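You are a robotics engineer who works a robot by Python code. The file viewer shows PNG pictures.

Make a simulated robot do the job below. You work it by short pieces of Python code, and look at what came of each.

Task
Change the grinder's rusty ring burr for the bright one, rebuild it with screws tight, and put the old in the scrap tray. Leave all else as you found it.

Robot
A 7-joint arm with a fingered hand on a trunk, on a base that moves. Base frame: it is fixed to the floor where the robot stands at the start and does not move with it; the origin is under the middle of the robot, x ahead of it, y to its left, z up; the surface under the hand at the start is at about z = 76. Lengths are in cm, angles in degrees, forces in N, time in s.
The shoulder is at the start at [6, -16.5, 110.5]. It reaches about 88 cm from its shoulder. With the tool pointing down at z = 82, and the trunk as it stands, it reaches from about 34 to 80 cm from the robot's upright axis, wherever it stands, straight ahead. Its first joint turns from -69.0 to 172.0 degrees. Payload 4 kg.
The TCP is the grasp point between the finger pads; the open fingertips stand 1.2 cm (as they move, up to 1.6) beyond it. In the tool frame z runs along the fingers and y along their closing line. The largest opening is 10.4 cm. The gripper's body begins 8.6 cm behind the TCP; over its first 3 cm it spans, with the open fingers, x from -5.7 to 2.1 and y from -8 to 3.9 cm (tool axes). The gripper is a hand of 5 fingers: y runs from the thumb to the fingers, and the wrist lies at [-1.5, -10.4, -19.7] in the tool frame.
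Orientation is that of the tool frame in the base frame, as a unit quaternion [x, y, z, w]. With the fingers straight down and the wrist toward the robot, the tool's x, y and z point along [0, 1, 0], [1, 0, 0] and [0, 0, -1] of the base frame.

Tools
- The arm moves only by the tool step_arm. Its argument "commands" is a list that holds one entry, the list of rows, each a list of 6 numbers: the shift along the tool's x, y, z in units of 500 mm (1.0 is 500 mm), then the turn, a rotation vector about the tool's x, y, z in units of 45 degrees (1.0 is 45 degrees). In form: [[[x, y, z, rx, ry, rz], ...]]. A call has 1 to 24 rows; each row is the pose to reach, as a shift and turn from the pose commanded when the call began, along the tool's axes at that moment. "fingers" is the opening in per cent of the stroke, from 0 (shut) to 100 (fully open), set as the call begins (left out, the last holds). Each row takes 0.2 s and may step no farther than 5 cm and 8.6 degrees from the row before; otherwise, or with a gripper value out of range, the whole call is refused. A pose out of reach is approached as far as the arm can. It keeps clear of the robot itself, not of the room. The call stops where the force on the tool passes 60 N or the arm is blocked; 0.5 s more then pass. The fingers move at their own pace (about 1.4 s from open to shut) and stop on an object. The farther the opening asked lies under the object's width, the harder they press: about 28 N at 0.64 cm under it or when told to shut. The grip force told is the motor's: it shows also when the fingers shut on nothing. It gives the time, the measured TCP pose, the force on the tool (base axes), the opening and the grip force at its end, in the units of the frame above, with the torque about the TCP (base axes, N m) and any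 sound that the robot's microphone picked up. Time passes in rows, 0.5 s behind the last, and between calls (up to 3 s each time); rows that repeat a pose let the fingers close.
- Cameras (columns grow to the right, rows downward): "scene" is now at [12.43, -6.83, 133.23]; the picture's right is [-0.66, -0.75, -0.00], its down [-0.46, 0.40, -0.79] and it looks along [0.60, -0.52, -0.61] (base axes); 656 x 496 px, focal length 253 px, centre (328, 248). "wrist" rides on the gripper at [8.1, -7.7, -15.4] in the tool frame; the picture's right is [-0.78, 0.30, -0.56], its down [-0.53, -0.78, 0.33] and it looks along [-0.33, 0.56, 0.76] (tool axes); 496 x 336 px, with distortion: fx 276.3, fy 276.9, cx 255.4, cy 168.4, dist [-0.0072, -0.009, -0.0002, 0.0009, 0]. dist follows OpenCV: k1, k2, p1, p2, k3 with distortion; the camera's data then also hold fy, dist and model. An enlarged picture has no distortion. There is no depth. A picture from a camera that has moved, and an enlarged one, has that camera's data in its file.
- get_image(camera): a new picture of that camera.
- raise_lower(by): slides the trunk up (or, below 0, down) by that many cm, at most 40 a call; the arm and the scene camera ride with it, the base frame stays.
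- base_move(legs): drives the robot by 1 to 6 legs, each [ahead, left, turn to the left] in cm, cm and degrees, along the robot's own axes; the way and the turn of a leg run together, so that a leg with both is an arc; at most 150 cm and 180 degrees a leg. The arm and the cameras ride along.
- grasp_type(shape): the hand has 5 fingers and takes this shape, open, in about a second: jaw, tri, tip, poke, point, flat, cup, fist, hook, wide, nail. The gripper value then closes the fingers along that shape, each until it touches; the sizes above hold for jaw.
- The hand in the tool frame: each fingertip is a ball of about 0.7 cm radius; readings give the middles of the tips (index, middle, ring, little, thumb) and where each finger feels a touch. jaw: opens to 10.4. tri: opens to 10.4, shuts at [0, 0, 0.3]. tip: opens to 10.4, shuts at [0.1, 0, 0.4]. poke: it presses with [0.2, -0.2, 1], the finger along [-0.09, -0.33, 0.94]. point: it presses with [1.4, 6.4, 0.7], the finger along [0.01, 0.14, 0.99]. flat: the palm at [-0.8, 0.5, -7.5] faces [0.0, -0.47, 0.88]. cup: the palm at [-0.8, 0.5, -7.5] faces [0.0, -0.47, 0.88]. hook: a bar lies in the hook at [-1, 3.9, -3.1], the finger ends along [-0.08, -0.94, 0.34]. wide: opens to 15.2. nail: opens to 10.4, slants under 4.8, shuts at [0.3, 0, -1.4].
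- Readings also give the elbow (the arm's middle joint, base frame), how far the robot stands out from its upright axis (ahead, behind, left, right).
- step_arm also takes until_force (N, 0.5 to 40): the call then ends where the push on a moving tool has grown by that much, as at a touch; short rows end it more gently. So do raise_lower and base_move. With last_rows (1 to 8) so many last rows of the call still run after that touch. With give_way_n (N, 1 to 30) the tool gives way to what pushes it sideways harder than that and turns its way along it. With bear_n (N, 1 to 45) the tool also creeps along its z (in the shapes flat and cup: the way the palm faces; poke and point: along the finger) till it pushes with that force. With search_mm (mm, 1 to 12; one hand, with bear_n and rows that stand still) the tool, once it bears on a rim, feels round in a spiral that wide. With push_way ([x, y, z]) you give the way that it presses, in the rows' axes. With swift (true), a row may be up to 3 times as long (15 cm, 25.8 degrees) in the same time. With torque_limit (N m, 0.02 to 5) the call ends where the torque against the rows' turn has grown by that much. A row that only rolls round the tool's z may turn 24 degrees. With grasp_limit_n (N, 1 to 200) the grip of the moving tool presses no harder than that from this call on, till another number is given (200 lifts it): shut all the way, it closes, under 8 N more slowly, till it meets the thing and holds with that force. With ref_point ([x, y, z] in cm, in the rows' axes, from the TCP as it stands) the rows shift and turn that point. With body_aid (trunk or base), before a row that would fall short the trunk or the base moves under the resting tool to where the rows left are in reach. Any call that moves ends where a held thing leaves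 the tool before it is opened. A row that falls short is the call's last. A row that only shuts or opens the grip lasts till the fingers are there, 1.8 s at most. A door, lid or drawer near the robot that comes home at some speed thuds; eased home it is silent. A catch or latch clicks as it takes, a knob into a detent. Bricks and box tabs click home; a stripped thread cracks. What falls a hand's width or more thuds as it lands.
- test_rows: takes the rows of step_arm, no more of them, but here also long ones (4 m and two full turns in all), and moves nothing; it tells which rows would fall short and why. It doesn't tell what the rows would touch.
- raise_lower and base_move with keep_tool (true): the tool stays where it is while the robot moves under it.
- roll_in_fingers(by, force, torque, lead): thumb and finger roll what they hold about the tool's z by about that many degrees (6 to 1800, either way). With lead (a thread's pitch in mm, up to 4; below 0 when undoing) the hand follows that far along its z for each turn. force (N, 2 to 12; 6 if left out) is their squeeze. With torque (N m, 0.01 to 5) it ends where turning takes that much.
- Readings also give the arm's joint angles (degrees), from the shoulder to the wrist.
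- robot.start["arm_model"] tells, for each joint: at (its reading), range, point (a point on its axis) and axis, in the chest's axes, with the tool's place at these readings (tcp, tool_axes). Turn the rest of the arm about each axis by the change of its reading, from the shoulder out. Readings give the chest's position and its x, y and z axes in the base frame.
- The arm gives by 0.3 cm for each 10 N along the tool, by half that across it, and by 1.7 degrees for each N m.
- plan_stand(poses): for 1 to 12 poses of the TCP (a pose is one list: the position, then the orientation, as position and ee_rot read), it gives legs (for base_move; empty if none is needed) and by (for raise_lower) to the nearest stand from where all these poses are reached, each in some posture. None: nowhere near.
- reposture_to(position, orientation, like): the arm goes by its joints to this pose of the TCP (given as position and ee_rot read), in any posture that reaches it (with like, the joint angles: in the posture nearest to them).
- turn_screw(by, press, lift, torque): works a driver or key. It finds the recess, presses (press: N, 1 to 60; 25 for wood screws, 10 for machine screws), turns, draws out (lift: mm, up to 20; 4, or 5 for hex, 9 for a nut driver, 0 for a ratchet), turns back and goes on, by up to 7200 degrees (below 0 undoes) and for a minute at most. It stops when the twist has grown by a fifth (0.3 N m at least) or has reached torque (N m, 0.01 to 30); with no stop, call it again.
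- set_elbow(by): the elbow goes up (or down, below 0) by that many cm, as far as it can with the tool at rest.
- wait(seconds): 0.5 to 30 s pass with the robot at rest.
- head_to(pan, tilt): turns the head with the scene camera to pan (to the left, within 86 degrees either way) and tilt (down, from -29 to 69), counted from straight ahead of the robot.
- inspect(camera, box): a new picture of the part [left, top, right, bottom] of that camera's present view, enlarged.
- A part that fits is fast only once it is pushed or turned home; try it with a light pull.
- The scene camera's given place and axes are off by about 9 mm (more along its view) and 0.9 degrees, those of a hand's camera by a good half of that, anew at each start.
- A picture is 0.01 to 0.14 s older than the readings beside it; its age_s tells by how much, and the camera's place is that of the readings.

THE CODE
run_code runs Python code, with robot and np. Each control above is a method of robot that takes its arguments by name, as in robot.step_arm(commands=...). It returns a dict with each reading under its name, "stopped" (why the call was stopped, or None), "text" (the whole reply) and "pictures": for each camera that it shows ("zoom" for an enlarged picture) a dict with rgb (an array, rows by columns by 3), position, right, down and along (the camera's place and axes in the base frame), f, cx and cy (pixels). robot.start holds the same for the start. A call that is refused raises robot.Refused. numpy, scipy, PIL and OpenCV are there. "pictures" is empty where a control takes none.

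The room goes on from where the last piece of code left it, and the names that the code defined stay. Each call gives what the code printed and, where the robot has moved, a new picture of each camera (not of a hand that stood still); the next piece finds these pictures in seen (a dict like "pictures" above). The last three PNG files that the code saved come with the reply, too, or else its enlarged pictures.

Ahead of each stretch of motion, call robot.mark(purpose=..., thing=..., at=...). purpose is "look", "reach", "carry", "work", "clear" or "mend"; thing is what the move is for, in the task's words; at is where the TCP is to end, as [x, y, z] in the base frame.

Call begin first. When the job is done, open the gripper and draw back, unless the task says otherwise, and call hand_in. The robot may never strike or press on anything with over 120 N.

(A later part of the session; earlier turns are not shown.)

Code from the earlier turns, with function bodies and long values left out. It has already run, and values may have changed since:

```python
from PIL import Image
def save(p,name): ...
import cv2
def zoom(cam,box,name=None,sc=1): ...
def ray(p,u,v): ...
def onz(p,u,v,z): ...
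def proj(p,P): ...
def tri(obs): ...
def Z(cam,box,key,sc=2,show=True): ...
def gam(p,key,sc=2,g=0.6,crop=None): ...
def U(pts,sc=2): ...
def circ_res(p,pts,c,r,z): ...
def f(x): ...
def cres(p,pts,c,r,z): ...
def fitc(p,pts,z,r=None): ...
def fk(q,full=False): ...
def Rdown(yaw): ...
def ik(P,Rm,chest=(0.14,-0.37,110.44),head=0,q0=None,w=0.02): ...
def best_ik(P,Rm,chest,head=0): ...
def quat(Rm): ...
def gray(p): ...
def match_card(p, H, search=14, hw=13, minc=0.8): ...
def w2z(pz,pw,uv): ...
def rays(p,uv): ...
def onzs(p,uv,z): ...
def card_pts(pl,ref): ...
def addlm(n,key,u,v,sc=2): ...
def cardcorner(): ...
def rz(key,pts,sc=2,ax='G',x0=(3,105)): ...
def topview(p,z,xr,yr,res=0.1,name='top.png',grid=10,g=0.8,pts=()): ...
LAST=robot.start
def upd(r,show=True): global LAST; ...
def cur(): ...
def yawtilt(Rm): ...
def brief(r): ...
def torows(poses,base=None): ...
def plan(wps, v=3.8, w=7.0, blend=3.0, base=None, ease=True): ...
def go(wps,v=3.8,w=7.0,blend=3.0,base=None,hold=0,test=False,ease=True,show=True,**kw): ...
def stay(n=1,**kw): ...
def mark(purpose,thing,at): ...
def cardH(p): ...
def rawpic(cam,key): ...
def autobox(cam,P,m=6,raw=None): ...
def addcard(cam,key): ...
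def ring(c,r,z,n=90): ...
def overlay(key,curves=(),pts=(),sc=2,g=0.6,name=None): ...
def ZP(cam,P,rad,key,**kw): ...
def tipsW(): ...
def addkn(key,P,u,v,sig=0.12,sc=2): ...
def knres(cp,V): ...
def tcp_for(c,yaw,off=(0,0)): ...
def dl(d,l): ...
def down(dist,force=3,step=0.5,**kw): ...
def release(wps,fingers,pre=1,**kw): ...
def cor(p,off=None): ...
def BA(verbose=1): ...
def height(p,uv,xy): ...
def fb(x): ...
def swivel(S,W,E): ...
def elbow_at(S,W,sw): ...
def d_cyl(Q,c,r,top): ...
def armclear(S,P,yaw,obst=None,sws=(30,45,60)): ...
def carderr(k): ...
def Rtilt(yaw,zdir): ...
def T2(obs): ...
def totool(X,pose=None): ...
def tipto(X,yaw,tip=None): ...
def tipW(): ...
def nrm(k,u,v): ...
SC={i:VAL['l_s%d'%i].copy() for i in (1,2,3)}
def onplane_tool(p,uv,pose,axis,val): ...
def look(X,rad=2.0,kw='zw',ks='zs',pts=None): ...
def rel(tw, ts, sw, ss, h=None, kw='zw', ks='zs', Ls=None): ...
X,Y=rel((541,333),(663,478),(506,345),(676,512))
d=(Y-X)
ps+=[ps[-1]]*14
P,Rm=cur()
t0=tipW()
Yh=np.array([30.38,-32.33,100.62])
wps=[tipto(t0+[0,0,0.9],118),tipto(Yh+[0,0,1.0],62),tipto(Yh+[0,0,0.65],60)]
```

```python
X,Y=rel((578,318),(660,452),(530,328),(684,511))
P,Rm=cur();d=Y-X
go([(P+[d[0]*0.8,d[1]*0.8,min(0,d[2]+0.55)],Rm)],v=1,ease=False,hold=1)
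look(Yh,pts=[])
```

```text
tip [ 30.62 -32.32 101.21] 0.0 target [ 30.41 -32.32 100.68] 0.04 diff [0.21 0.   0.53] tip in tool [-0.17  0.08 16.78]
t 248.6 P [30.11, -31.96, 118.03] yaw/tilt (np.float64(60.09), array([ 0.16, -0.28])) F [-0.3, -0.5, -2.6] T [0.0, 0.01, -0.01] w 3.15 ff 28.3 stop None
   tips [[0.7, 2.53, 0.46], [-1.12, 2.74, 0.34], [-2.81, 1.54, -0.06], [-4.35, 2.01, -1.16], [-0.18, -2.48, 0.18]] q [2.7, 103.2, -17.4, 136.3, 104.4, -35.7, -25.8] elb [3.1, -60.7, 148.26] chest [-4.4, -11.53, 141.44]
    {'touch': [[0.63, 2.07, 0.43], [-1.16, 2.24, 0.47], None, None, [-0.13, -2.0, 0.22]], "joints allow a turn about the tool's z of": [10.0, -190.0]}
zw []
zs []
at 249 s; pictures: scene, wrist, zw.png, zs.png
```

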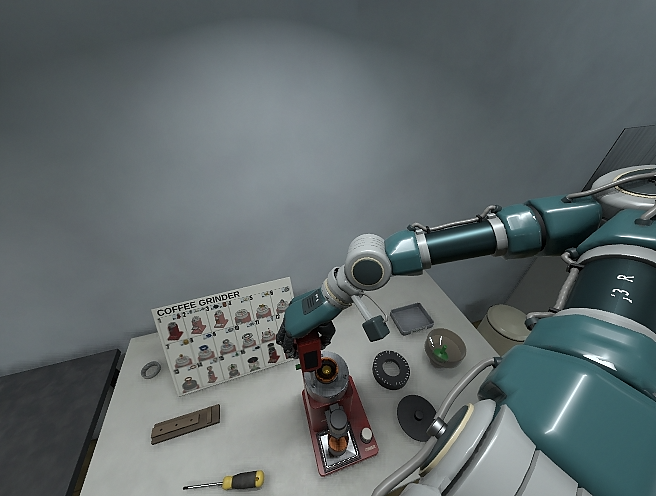

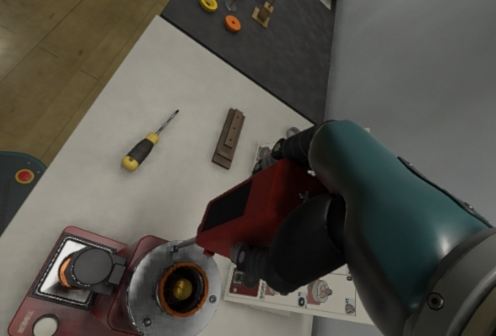

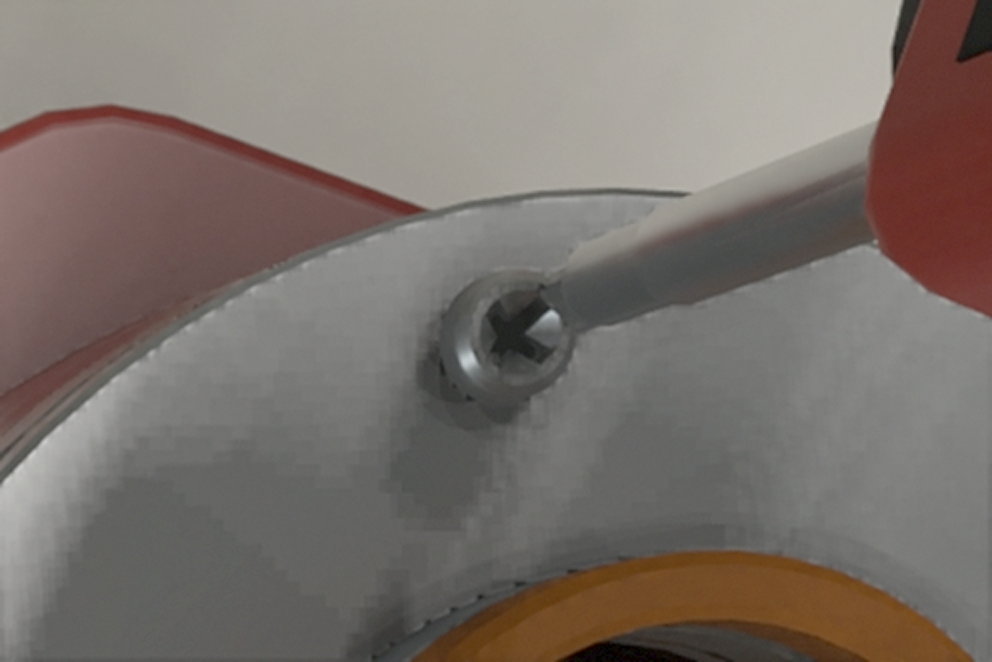

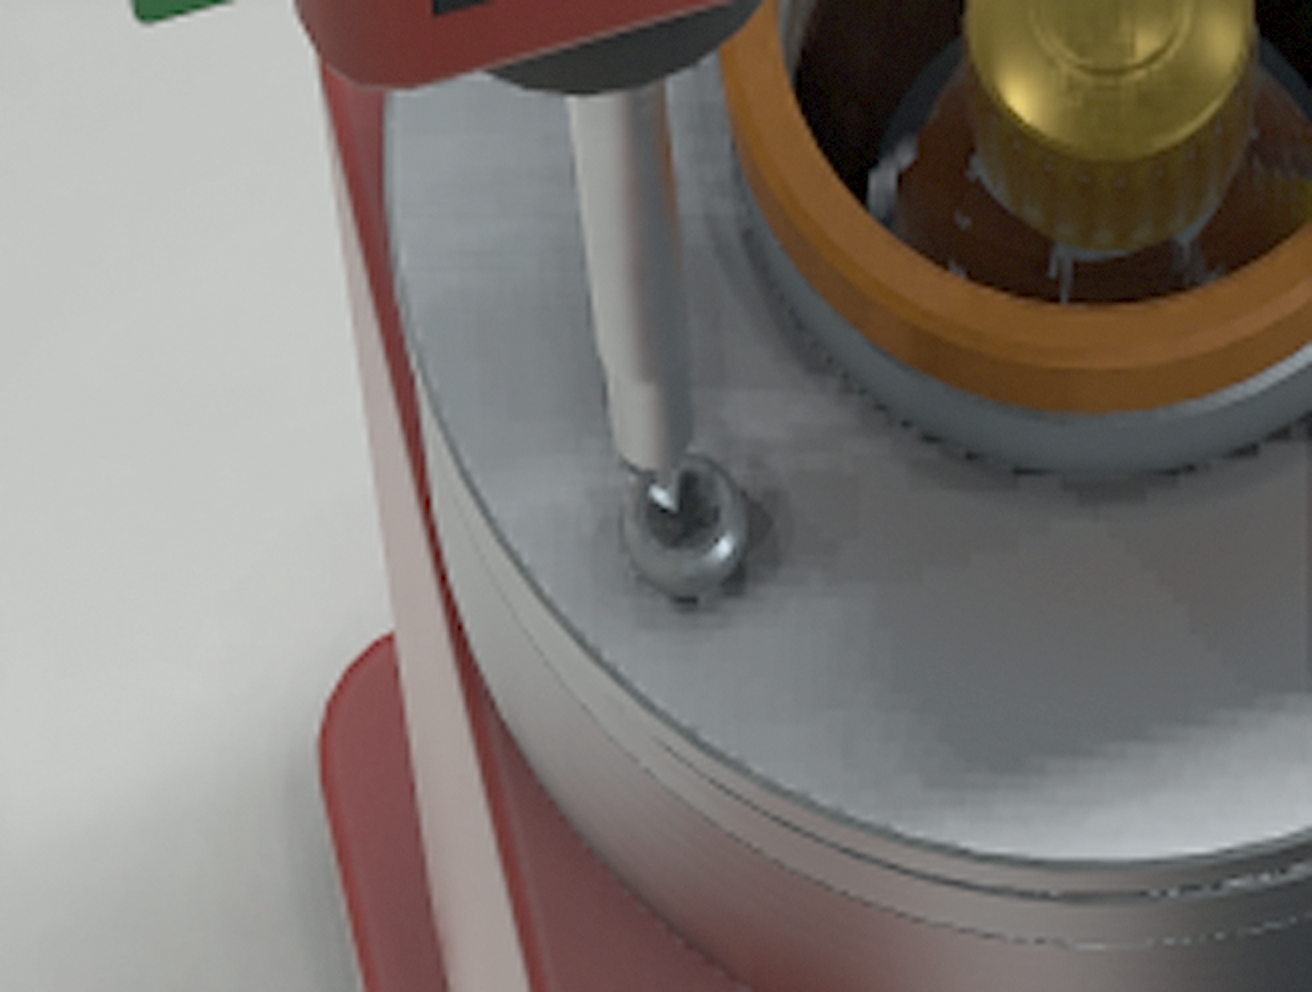

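```python
X,Y=rel((547,302),(661,485),(522,329),(684,511))
if np.linalg.norm((X-Y)[:2])>0.17:
    P,Rm=cur();d=Y-X;go([(P+[d[0]*0.7,d[1]*0.7,0],Rm)],v=1,ease=False)
mark('carry','screw 3',cur()[0]+[0,0,1.2])
r=upd(robot.turn_screw(by=-360,press=6,lift=18))
look(Yh+[0,0,0.8],pts=[])
```

```text
tip [ 30.41 -32.17 101.26] 0.01 target [ 30.36 -32.3  100.77] 0.02 diff [0.05 0.13 0.49] tip in tool [-0.28  0.01 16.77]
t 340.3 P [30.03, -32.21, 121.09] yaw/tilt (np.float64(125.75), array([-0.18, -0.18])) F [0.1, -0.3, -3.7] T [0.02, 0.0, 0.01] w 3.15 ff 28.0 stop nothing hangs on the bit
   tips [[0.7, 2.53, 0.46], [-1.12, 2.74, 0.34], [-2.81, 1.54, -0.06], [-4.35, 2.01, -1.16], [-0.18, -2.48, 0.18]] q [39.6, 63.5, -29.8, 117.6, 115.1, -103.5, -73.7] elb [13.13, -57.59, 130.23] chest [-4.36, -11.62, 141.33]
    {'mean force': [0.13, -0.06, -3.1], 'touch': [[0.68, 2.14, 0.38], [-1.12, 2.28, 0.39], None, None, [-0.11, -1.95, 0.21]], 'turned': 0.0}
zw []
zs []
at 340 s; pictures: scene, wrist, zw.png, zs.png
```

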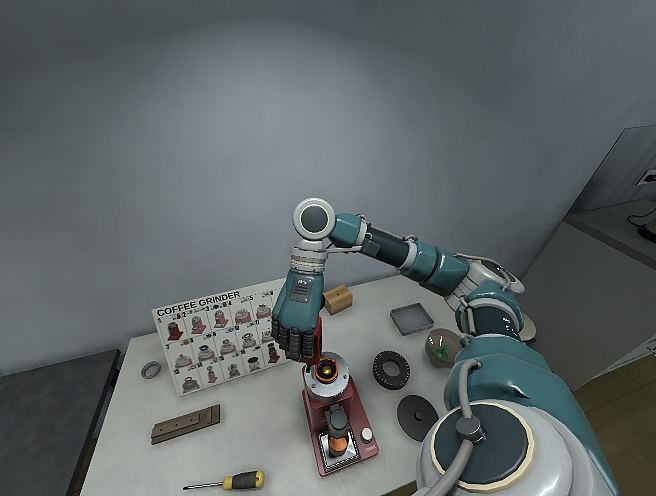

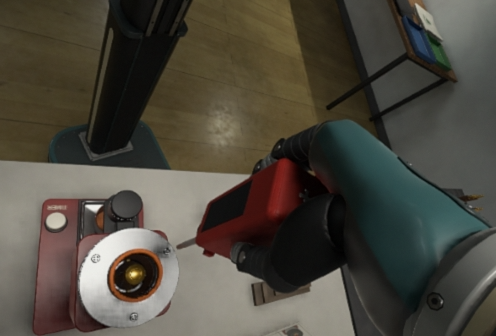

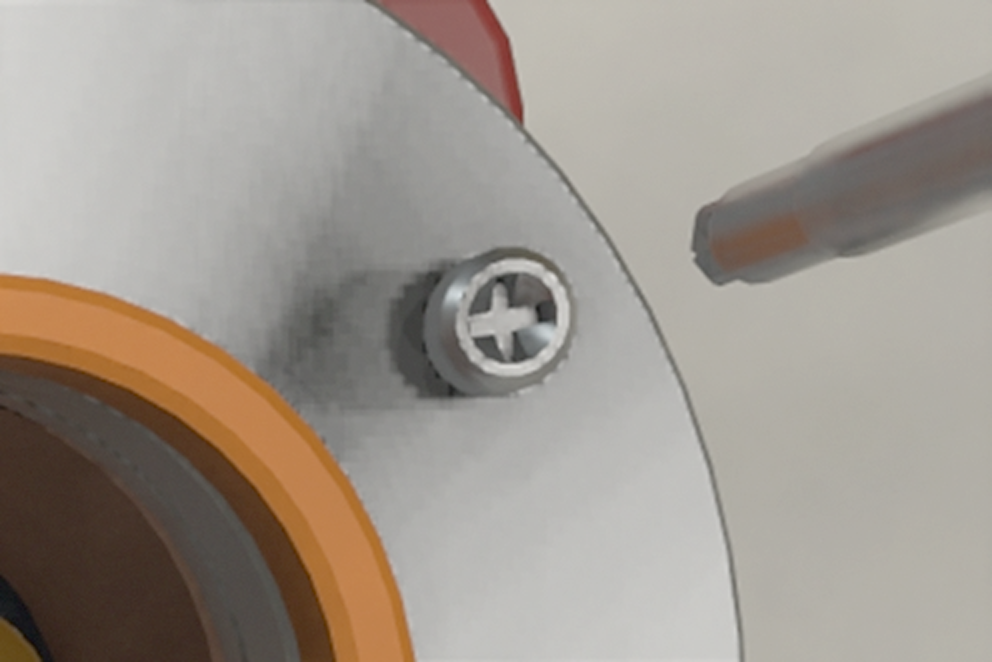

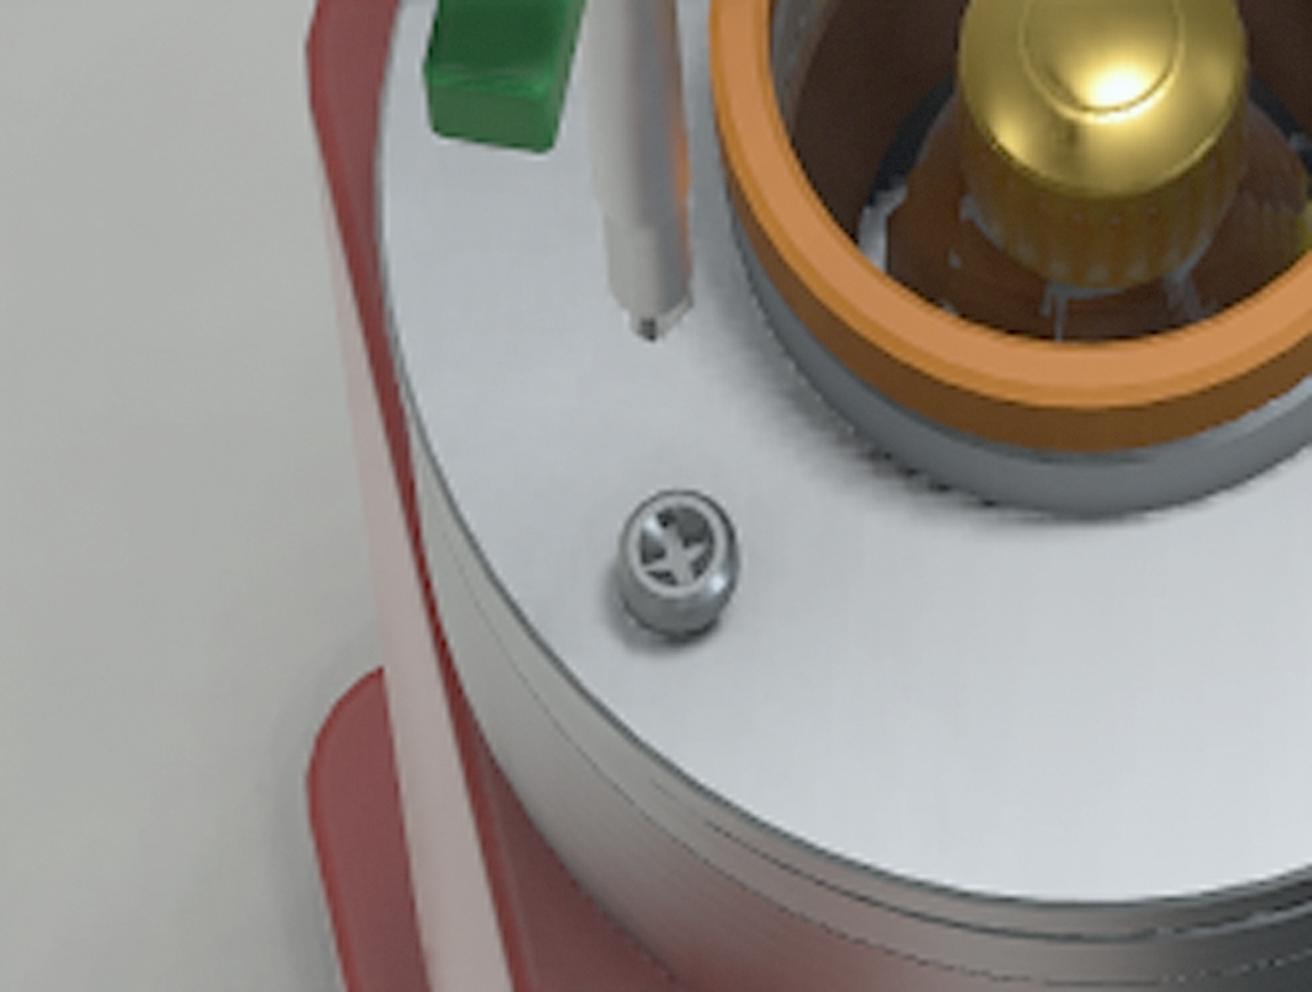

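```python
TIP=np.array([-0.2,0.0,16.78]);SC[1]=np.array([35.15,-38.76,100.3]);SC[2]=np.array([27.27,-39.67,100.3]);SC[3]=np.array([30.42,-32.33,100.3])
mark('reach','screw 1',tipto(SC[1]+[0,0,0.6],45)[0])
wps=[tipto((*SC[1][:2],103.5),55),tipto(SC[1]+[0,0,0.7],45)]
go(wps,v=2.0,w=7,blend=1.5,hold=1)
look(SC[1])
```

```text
t 343.7 P [35.12, -38.6, 117.63] yaw/tilt (np.float64(45.23), array([0.26, 0.02])) F [0.1, 1.2, -4.0] T [0.0, 0.01, 0.04] w 3.15 ff 28.1 stop None
   tips [[0.7, 2.53, 0.46], [-1.12, 2.74, 0.34], [-2.81, 1.54, -0.06], [-4.35, 2.01, -1.16], [-0.18, -2.48, 0.18]] q [13.4, 101.5, -28.3, 126.5, 103.2, -36.0, -20.9] elb [2.1, -60.95, 147.48] chest [-4.36, -11.56, 141.26]
    {'touch': [[0.57, 2.06, 0.48], [-1.05, 2.31, 0.42], None, None, [-0.11, -1.95, 0.2]], "joints allow a turn about the tool's z of": [10.0, -180.0]}
zw [array([569., 315.]), array([514., 339.])]
zs [array([649., 460.]), array([667., 509.])]
at 344 s; pictures: scene, wrist, zw.png, zs.png
```

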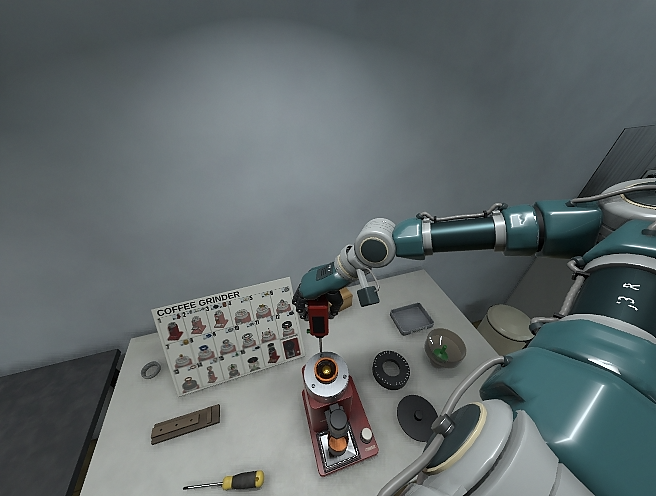

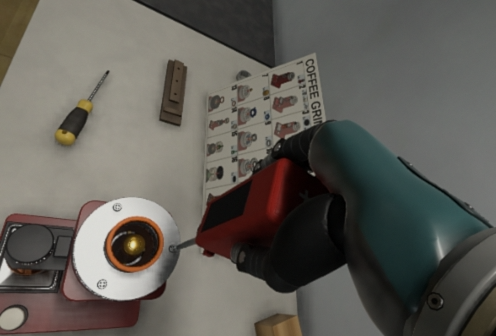

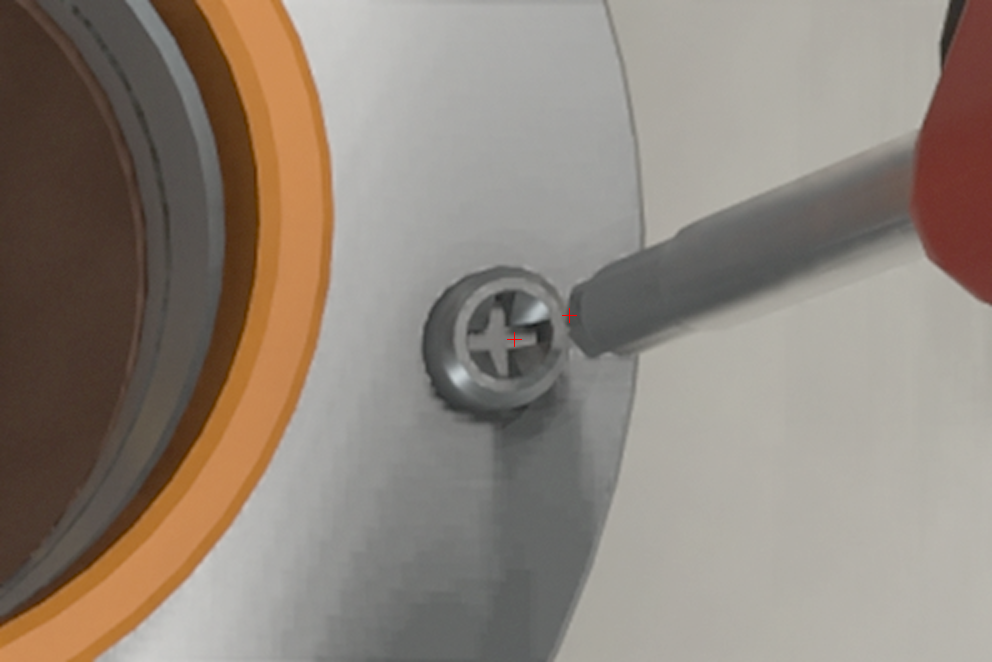

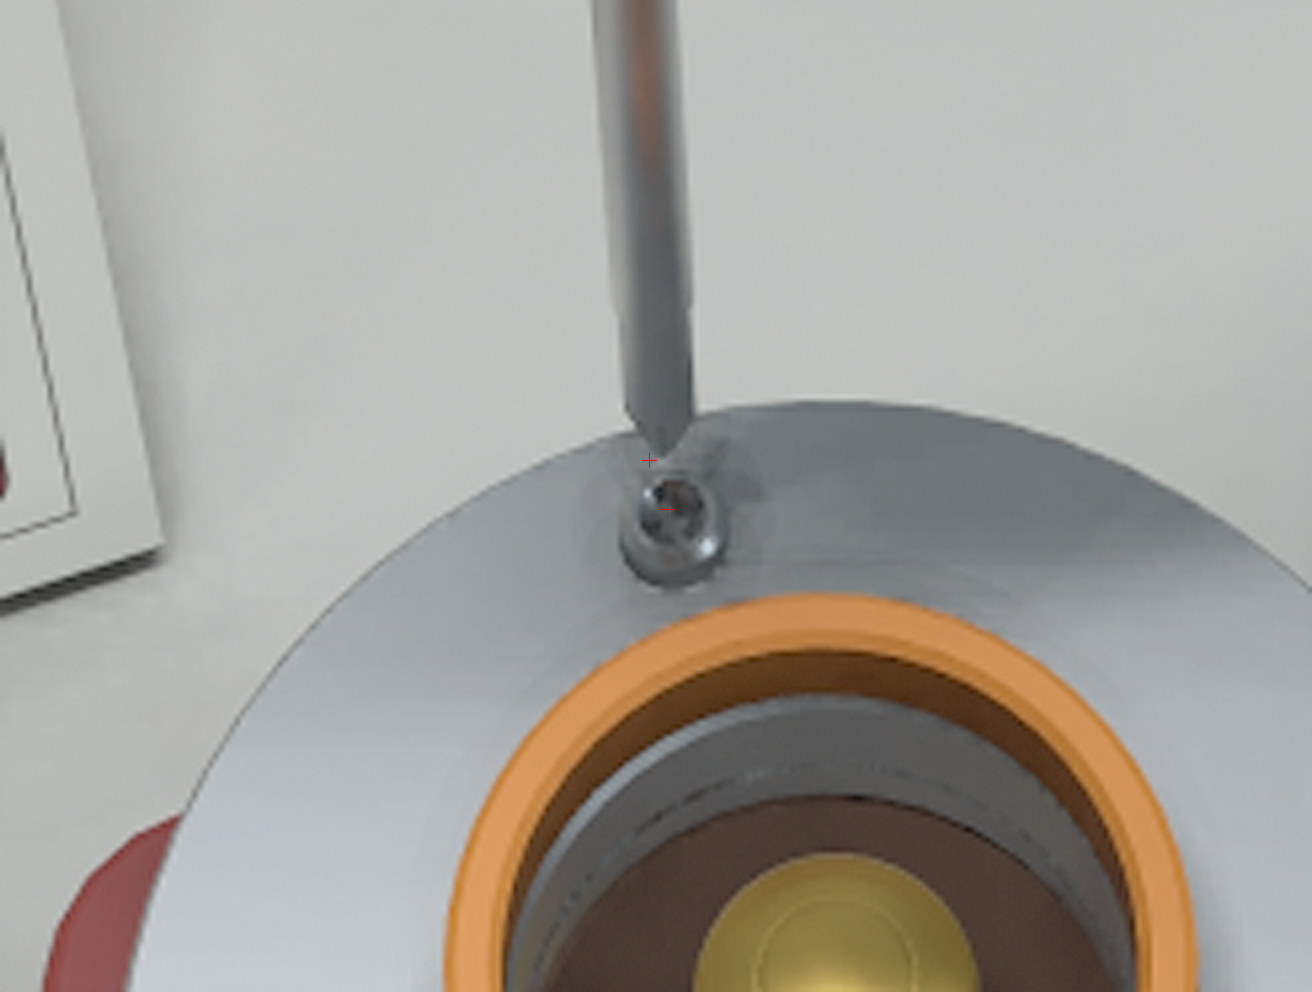

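```python
X,Y=rel((565,326),(662,460),(510,335),(672,512))
def line(r): print('  t',r['clock'],'P',r['position'],'F',r['contact_force'],'mean',r.get('mean force'),'T',r['ft_torque'],r.get('heard'),r['stopped'])
def bear(N,n,**kw):
    r=upd(robot.step_arm(commands=[[[0]*6]*n],bear_n=N,**kw),False);line(r);return r
mark('work','screw 1',cur()[0]-[0,0,0.9])
P,Rm=cur();d=(Y-X)
ps=[(P+[d[0]*0.8,d[1]*0.8,d[2]*0.4],Rm),(P+[d[0]*0.8,d[1]*0.8,d[2]-0.05],Rm)];ps+=[ps[-1]]*4
r=upd(robot.step_arm(commands=[torows(ps)],bear_n=5),False);line(r)
look(Y,pts=[])
```

```text
tip [ 35.26 -38.79 100.9 ] 0.02 target [ 35.07 -38.73 100.42] 0.02 diff [ 0.19 -0.06  0.48] tip in tool [-0.19 -0.1  16.73]
  t 345.2 P [35.04, -38.58, 116.76] F [0.6, 0.6, 1.4] mean [-0.2, -0.12, 2.07] T [0.03, 0.02, -0.07] None None
zw []
zs []
at 345 s; pictures: scene, wrist, zw.png, zs.png
```

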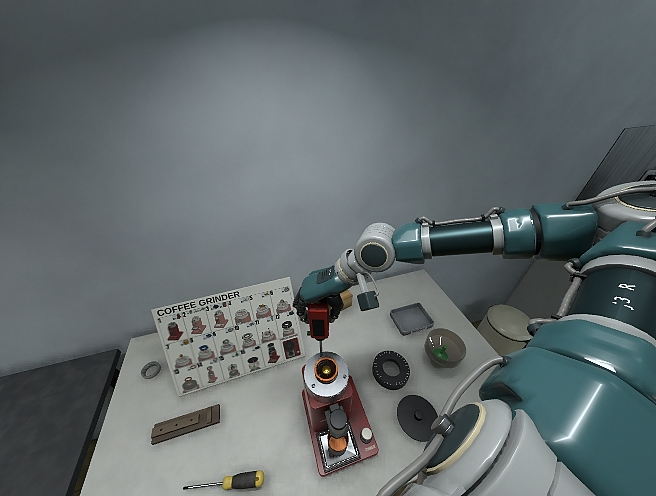

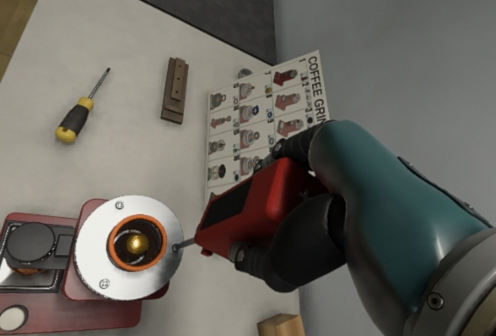

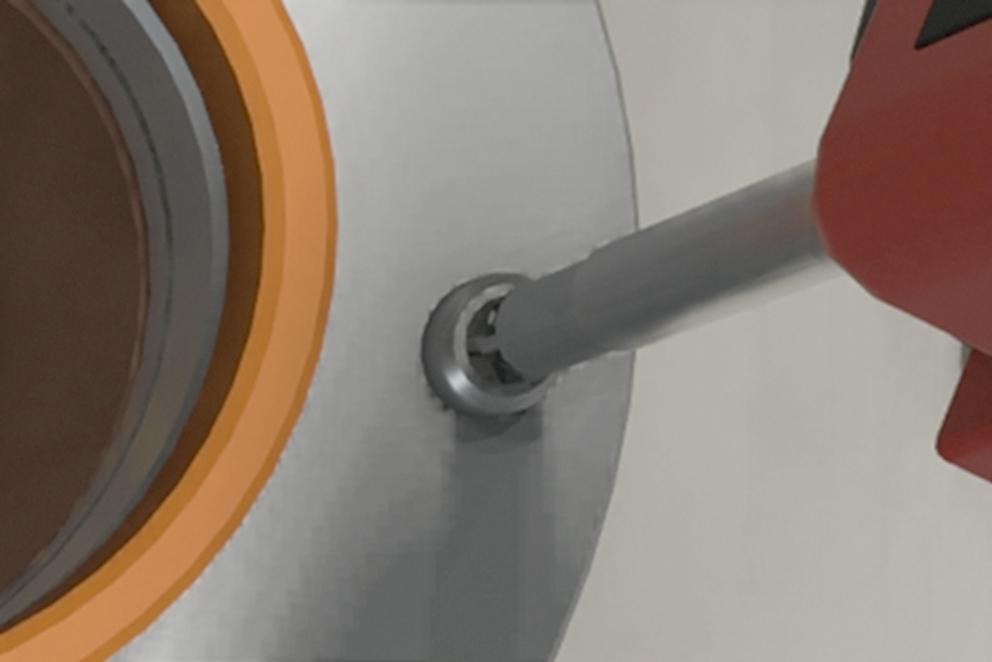

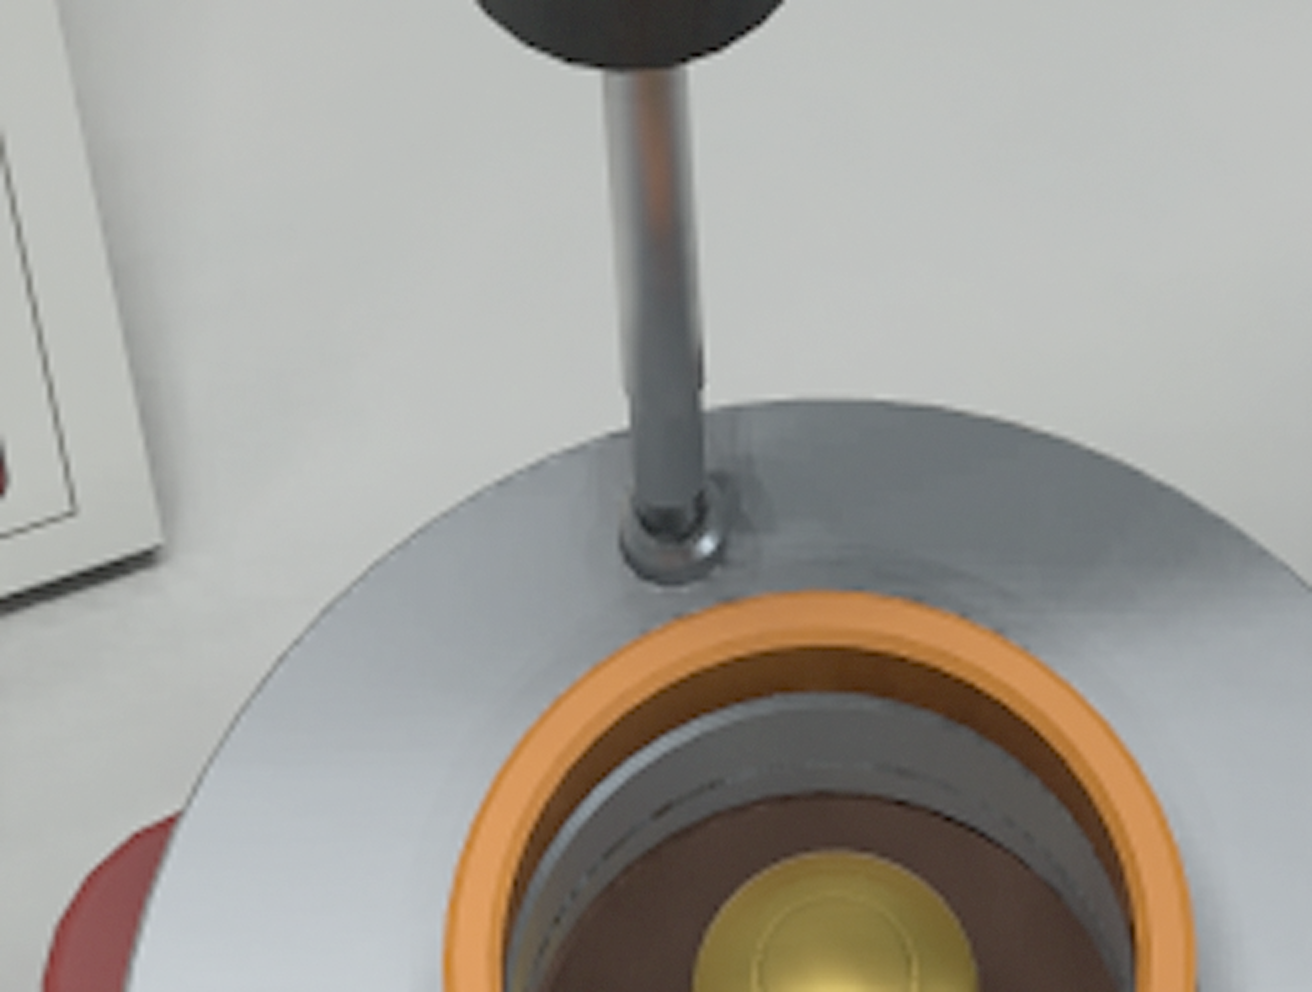

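```python
def snap(X,rad=0.9):
    o=[]
    for cam in ('wrist','scene'):
        p=ZP(cam,X,2.0,'_s');u,v=proj(cor(p),X);s=p['f']*rad/np.linalg.norm(X-p['position'])
        M=np.array([[140/s,0,140-u*140/s],[0,140/s,140-v*140/s]])
        a=cv2.warpAffine(np.asarray(p['rgb']).astype(np.uint8),M,(280,280),flags=cv2.INTER_CUBIC)
        o.append(((a/255.)**0.6*255).astype(np.uint8))
    return np.vstack(o)
fr=[snap(Y)]
for i in range(4):
    bear(14,4);fr.append(snap(Y))
Image.fromarray(np.hstack(fr)).save('strip.png');brief(LAST)
```

```text
t 346.7 P [34.97, -38.59, 116.56] F [-0.5, 0.3, 11.5] mean [0.24, -0.09, 8.76] T [0.08, -0.13, -0.03] None None
  t 348.4 P [34.94, -38.49, 116.71] F [-0.3, 1.1, 13.0] mean [-0.53, 0.13, 12.11] T [0.01, 0.03, -0.03] None None
  t 349.8 P [35.1, -38.42, 116.94] F [-1.1, 0.2, 11.0] mean [-0.34, -0.03, 12.37] T [0.0, 0.04, -0.01] None None
  t 351.4 P [35.11, -38.43, 116.93] F [0.3, 0.4, 11.3] mean [0.08, 0.05, 11.18] T [-0.02, 0.04, -0.03] None None
t 351.4 P [35.11, -38.43, 116.93] yaw/tilt (np.float64(45.23), array([ 0.57, -0.11])) F [0.3, 0.4, 11.3] T [-0.02, 0.04, -0.03] w 3.26 ff 27.8 stop None
   tips [[0.58, 2.77, 0.41], [-1.09, 2.7, 0.36], [-2.79, 1.64, -0.14], [-4.35, 2.01, -1.16], [0.23, -2.39, 0.25]] q [12.9, 100.9, -29.1, 126.3, 101.9, -34.9, -20.8] elb [1.99, -61.22, 147.14] chest [-4.5, -11.49, 141.51]
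    {'mean force': [0.08, 0.05, 11.18], 'touch': [[0.65, 2.29, 0.4], [-1.12, 2.19, 0.35], None, None, [0.15, -1.99, 0.11]], "joints allow a turn about the tool's z of": [10.0, -180.0]}
at 352 s; pictures: scene, wrist, strip.png
```

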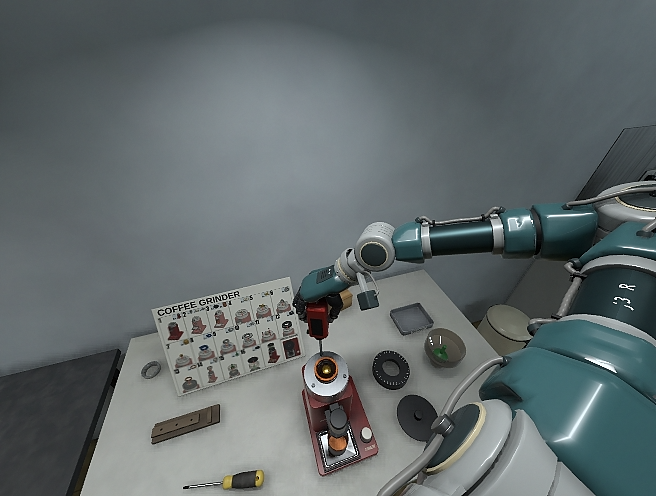

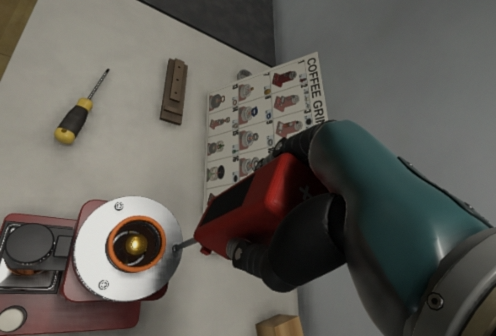

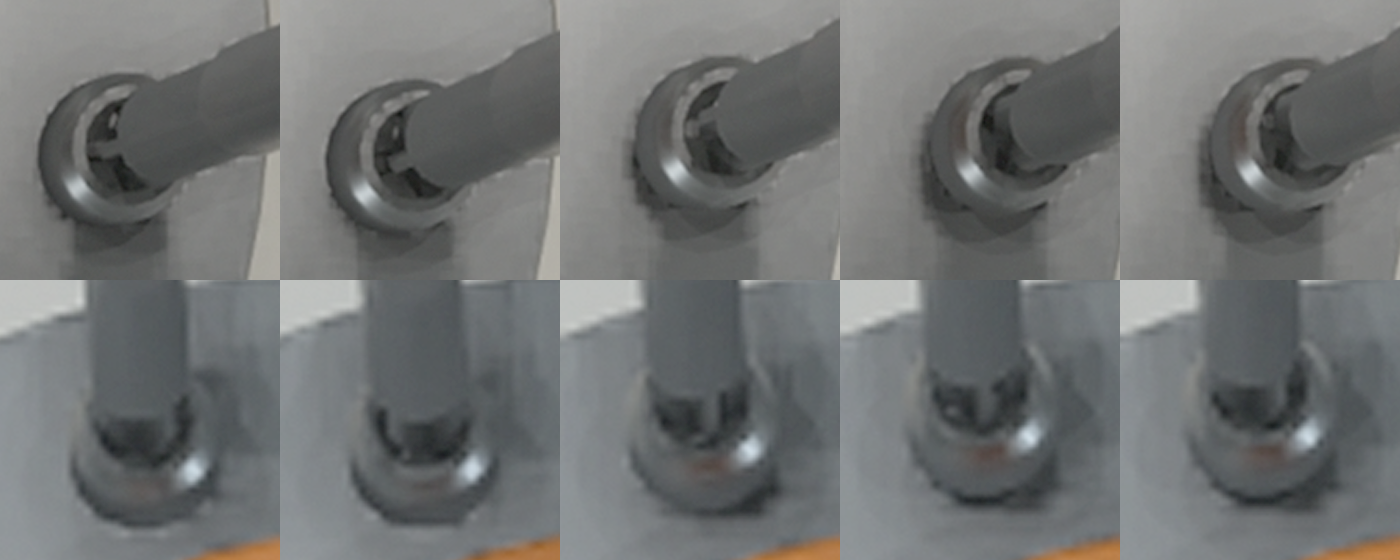

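```python
fr=[snap(Y)]
bear(1,5);fr.append(snap(Y))
mark('carry','screw 1',cur()[0]+[0,0,2])
for i in range(3):
    P,Rm=cur()
    r=upd(robot.step_arm(commands=[torows([(P+[0,0,0.06],Rm),(P+[0,0,0.12],Rm)]+[(P+[0,0,0.12],Rm)]*2)]),False);line(r);fr.append(snap(Y))
Image.fromarray(np.hstack(fr)).save('strip.png')
```

```text
t 356.7 P [35.06, -38.47, 117.05] F [-0.4, -0.1, -2.1] mean [0.02, -0.08, 0.73] T [-0.02, -0.01, 0.01] None None
  t 357.6 P [34.96, -38.57, 117.21] F [-0.1, -0.7, -4.0] mean [0.11, 0.35, -3.29] T [0.01, 0.01, -0.01] None None
  t 358.5 P [34.92, -38.6, 117.23] F [0.7, 0.8, -2.9] mean [0.18, -0.27, -3.04] T [0.01, -0.03, 0.0] None None
  t 359.4 P [34.97, -38.56, 117.3] F [0.4, -0.5, -3.3] mean [0.28, -0.43, -3.12] T [0.01, -0.05, 0.03] None None
at 359 s; pictures: scene, wrist, strip.png
```

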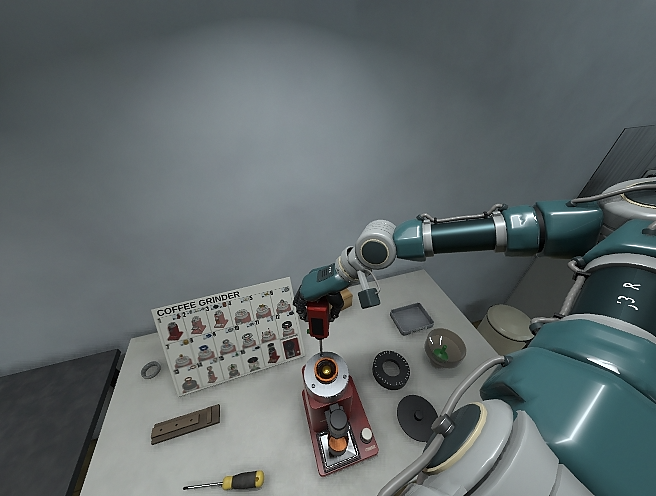

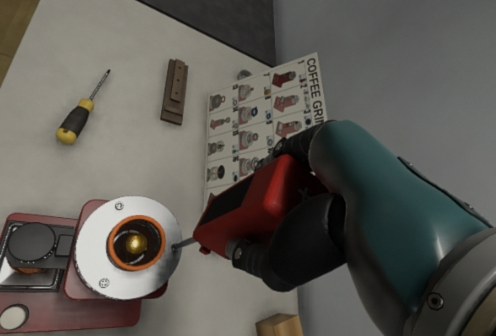

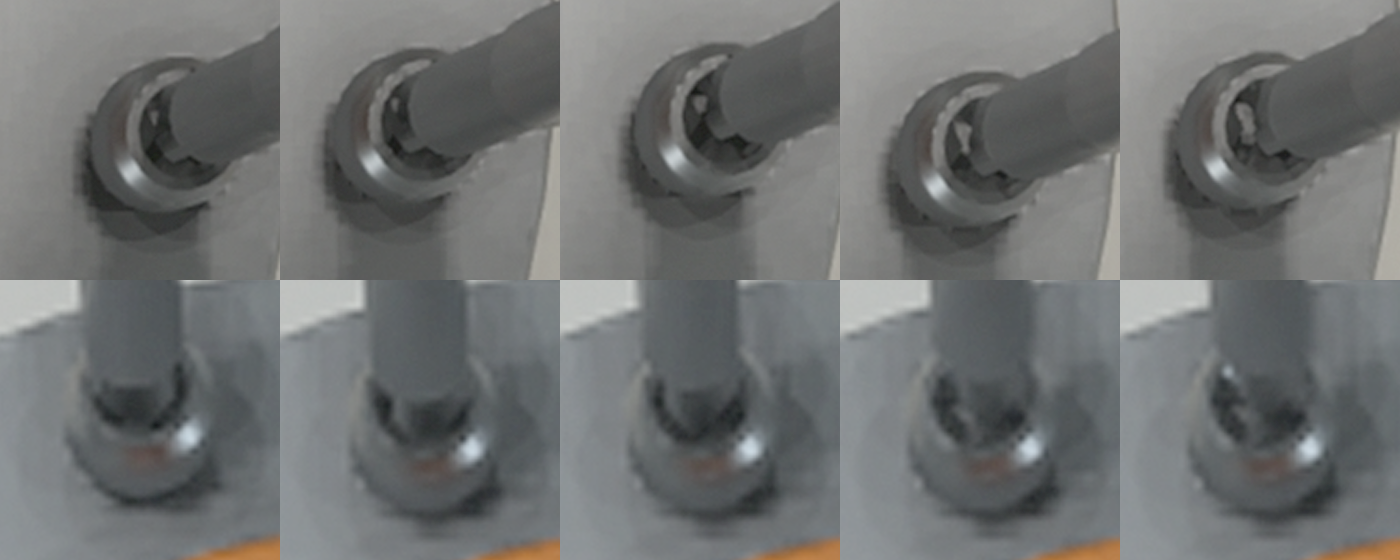

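```python
P,Rm=cur();TIP=np.array([-0.15,0.0,16.72])
mark('reach','screw 2',tipto(SC[2]+[0,0,0.6],48)[0])
wps=[(P+[0,0,3.0],Rm),tipto((*SC[2][:2],103.3),48),tipto(SC[2]+[0,0,0.8],48)]
go(wps,v=2.0,blend=1.0,hold=1)
look(SC[2])
```

```text
t 361.6 P [27.18, -39.7, 117.86] yaw/tilt (np.float64(48.16), array([-0.28,  0.23])) F [0.9, -0.3, -3.2] T [-0.03, -0.01, 0.03] w 3.27 ff 28.4 stop None
   tips [[0.58, 2.77, 0.41], [-1.15, 2.62, 0.42], [-2.75, 1.71, 0.0], [-4.35, 2.01, -1.16], [0.31, -2.43, 0.14]] q [30.4, 116.4, -54.0, 135.6, 120.5, -27.7, -42.6] elb [-4.58, -58.59, 153.63] chest [-4.44, -11.62, 141.58]
    {'touch': [[0.59, 2.29, 0.35], [-1.12, 2.25, 0.44], None, None, [0.23, -1.97, 0.21]], "joints allow a turn about the tool's z of": [20.0, -190.0]}
zw [array([548., 338.]), array([513., 341.])]
zs [array([686., 452.]), array([670., 502.])]
at 362 s; pictures: scene, wrist, zw.png, zs.png
```

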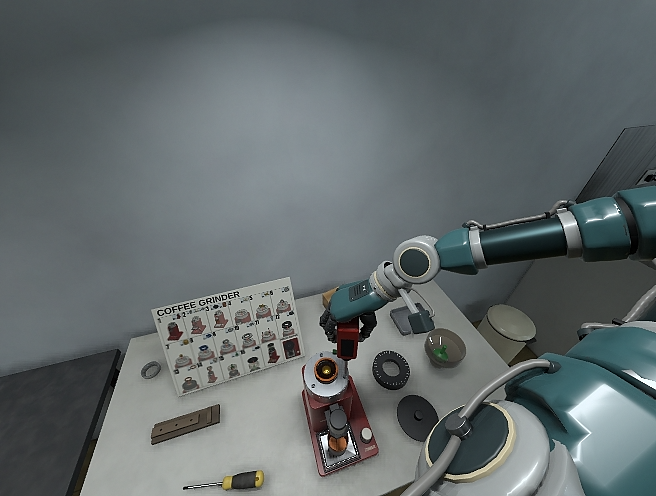

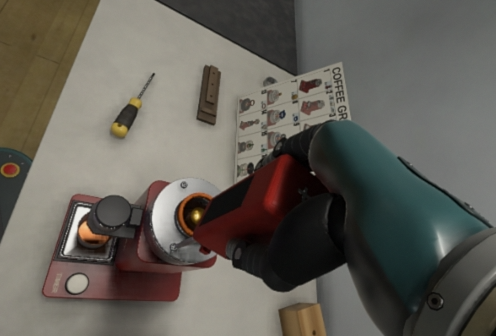

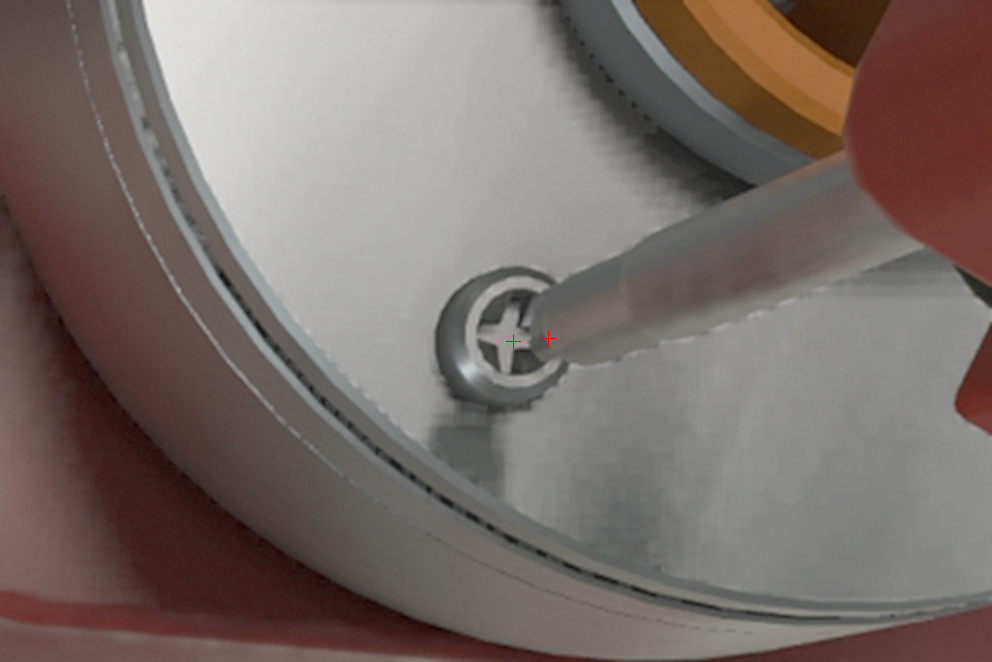

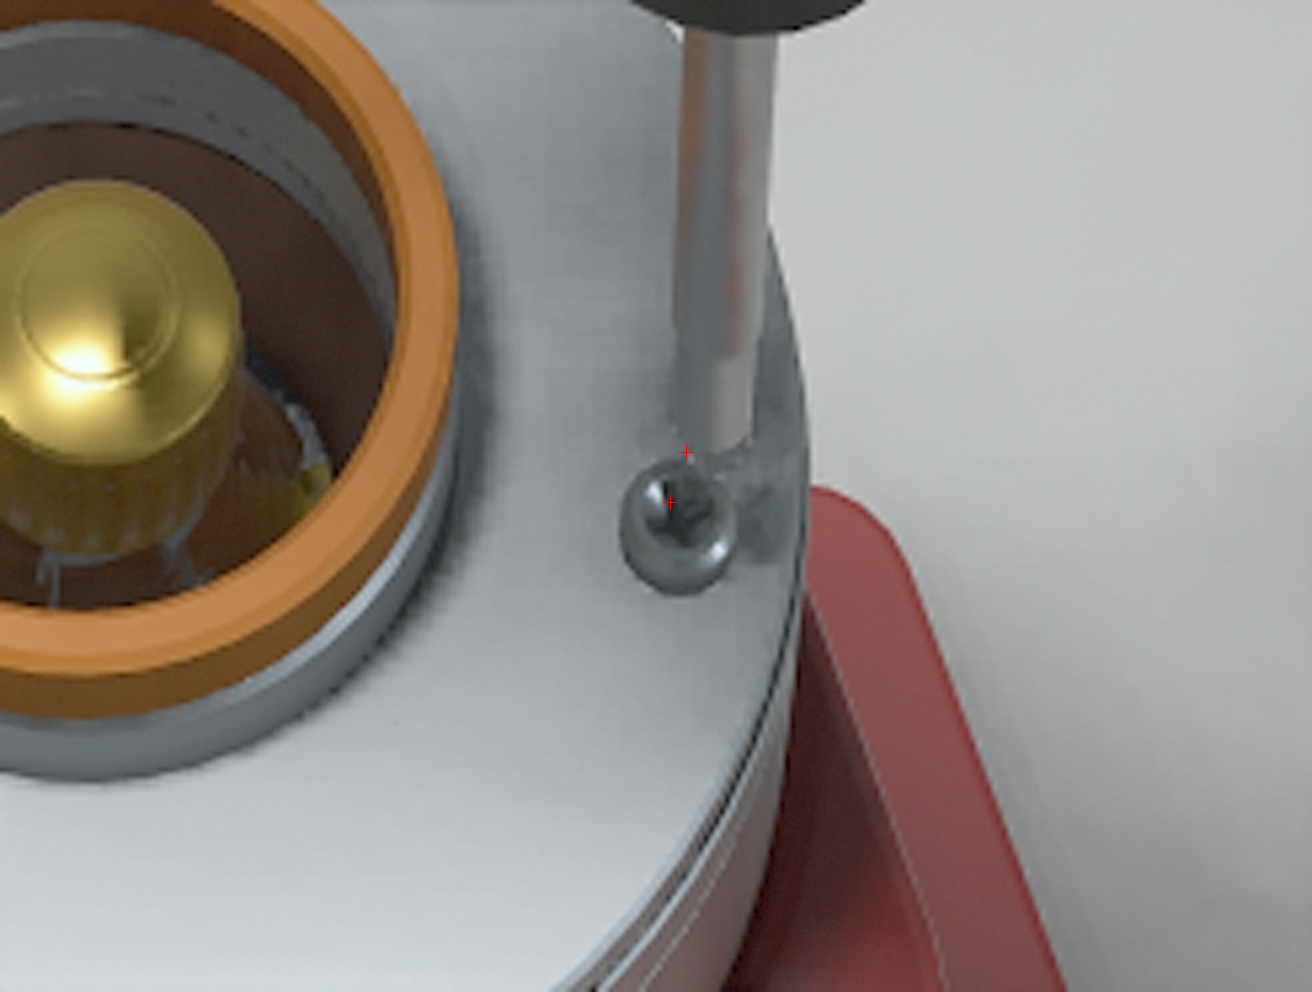

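```python
X,Y=rel((528,336),(712,466),(520,331),(680,510))
mark('work','screw 2',cur()[0]-[0,0,1.0])
def seat(d,k=0.9):
    P,Rm=cur()
    ps=[(P+[d[0]*k,d[1]*k,d[2]*0.15],Rm),(P+[d[0]*k,d[1]*k,d[2]*0.5],Rm),(P+[d[0]*k,d[1]*k,d[2]-0.05],Rm)];ps+=[ps[-1]]*3
    r=upd(robot.step_arm(commands=[torows(ps)],bear_n=5),False);line(r)
seat(Y-X)
fr=[snap(Y)];Image.fromarray(np.hstack(fr)).resize((560,1120)).save('strip.png')
```

```text
tip [ 26.92 -39.69 101.51] 0.03 target [ 27.17 -39.62 100.54] 0.07 diff [-0.25 -0.07  0.97] tip in tool [ 0.1  -0.16 16.35]
  t 363.0 P [27.37, -39.71, 116.76] F [-0.5, 0.5, 2.5] mean [-0.04, -0.13, 5.21] T [-0.01, 0.02, -0.03] None None
at 364 s; pictures: scene, wrist, strip.png
```

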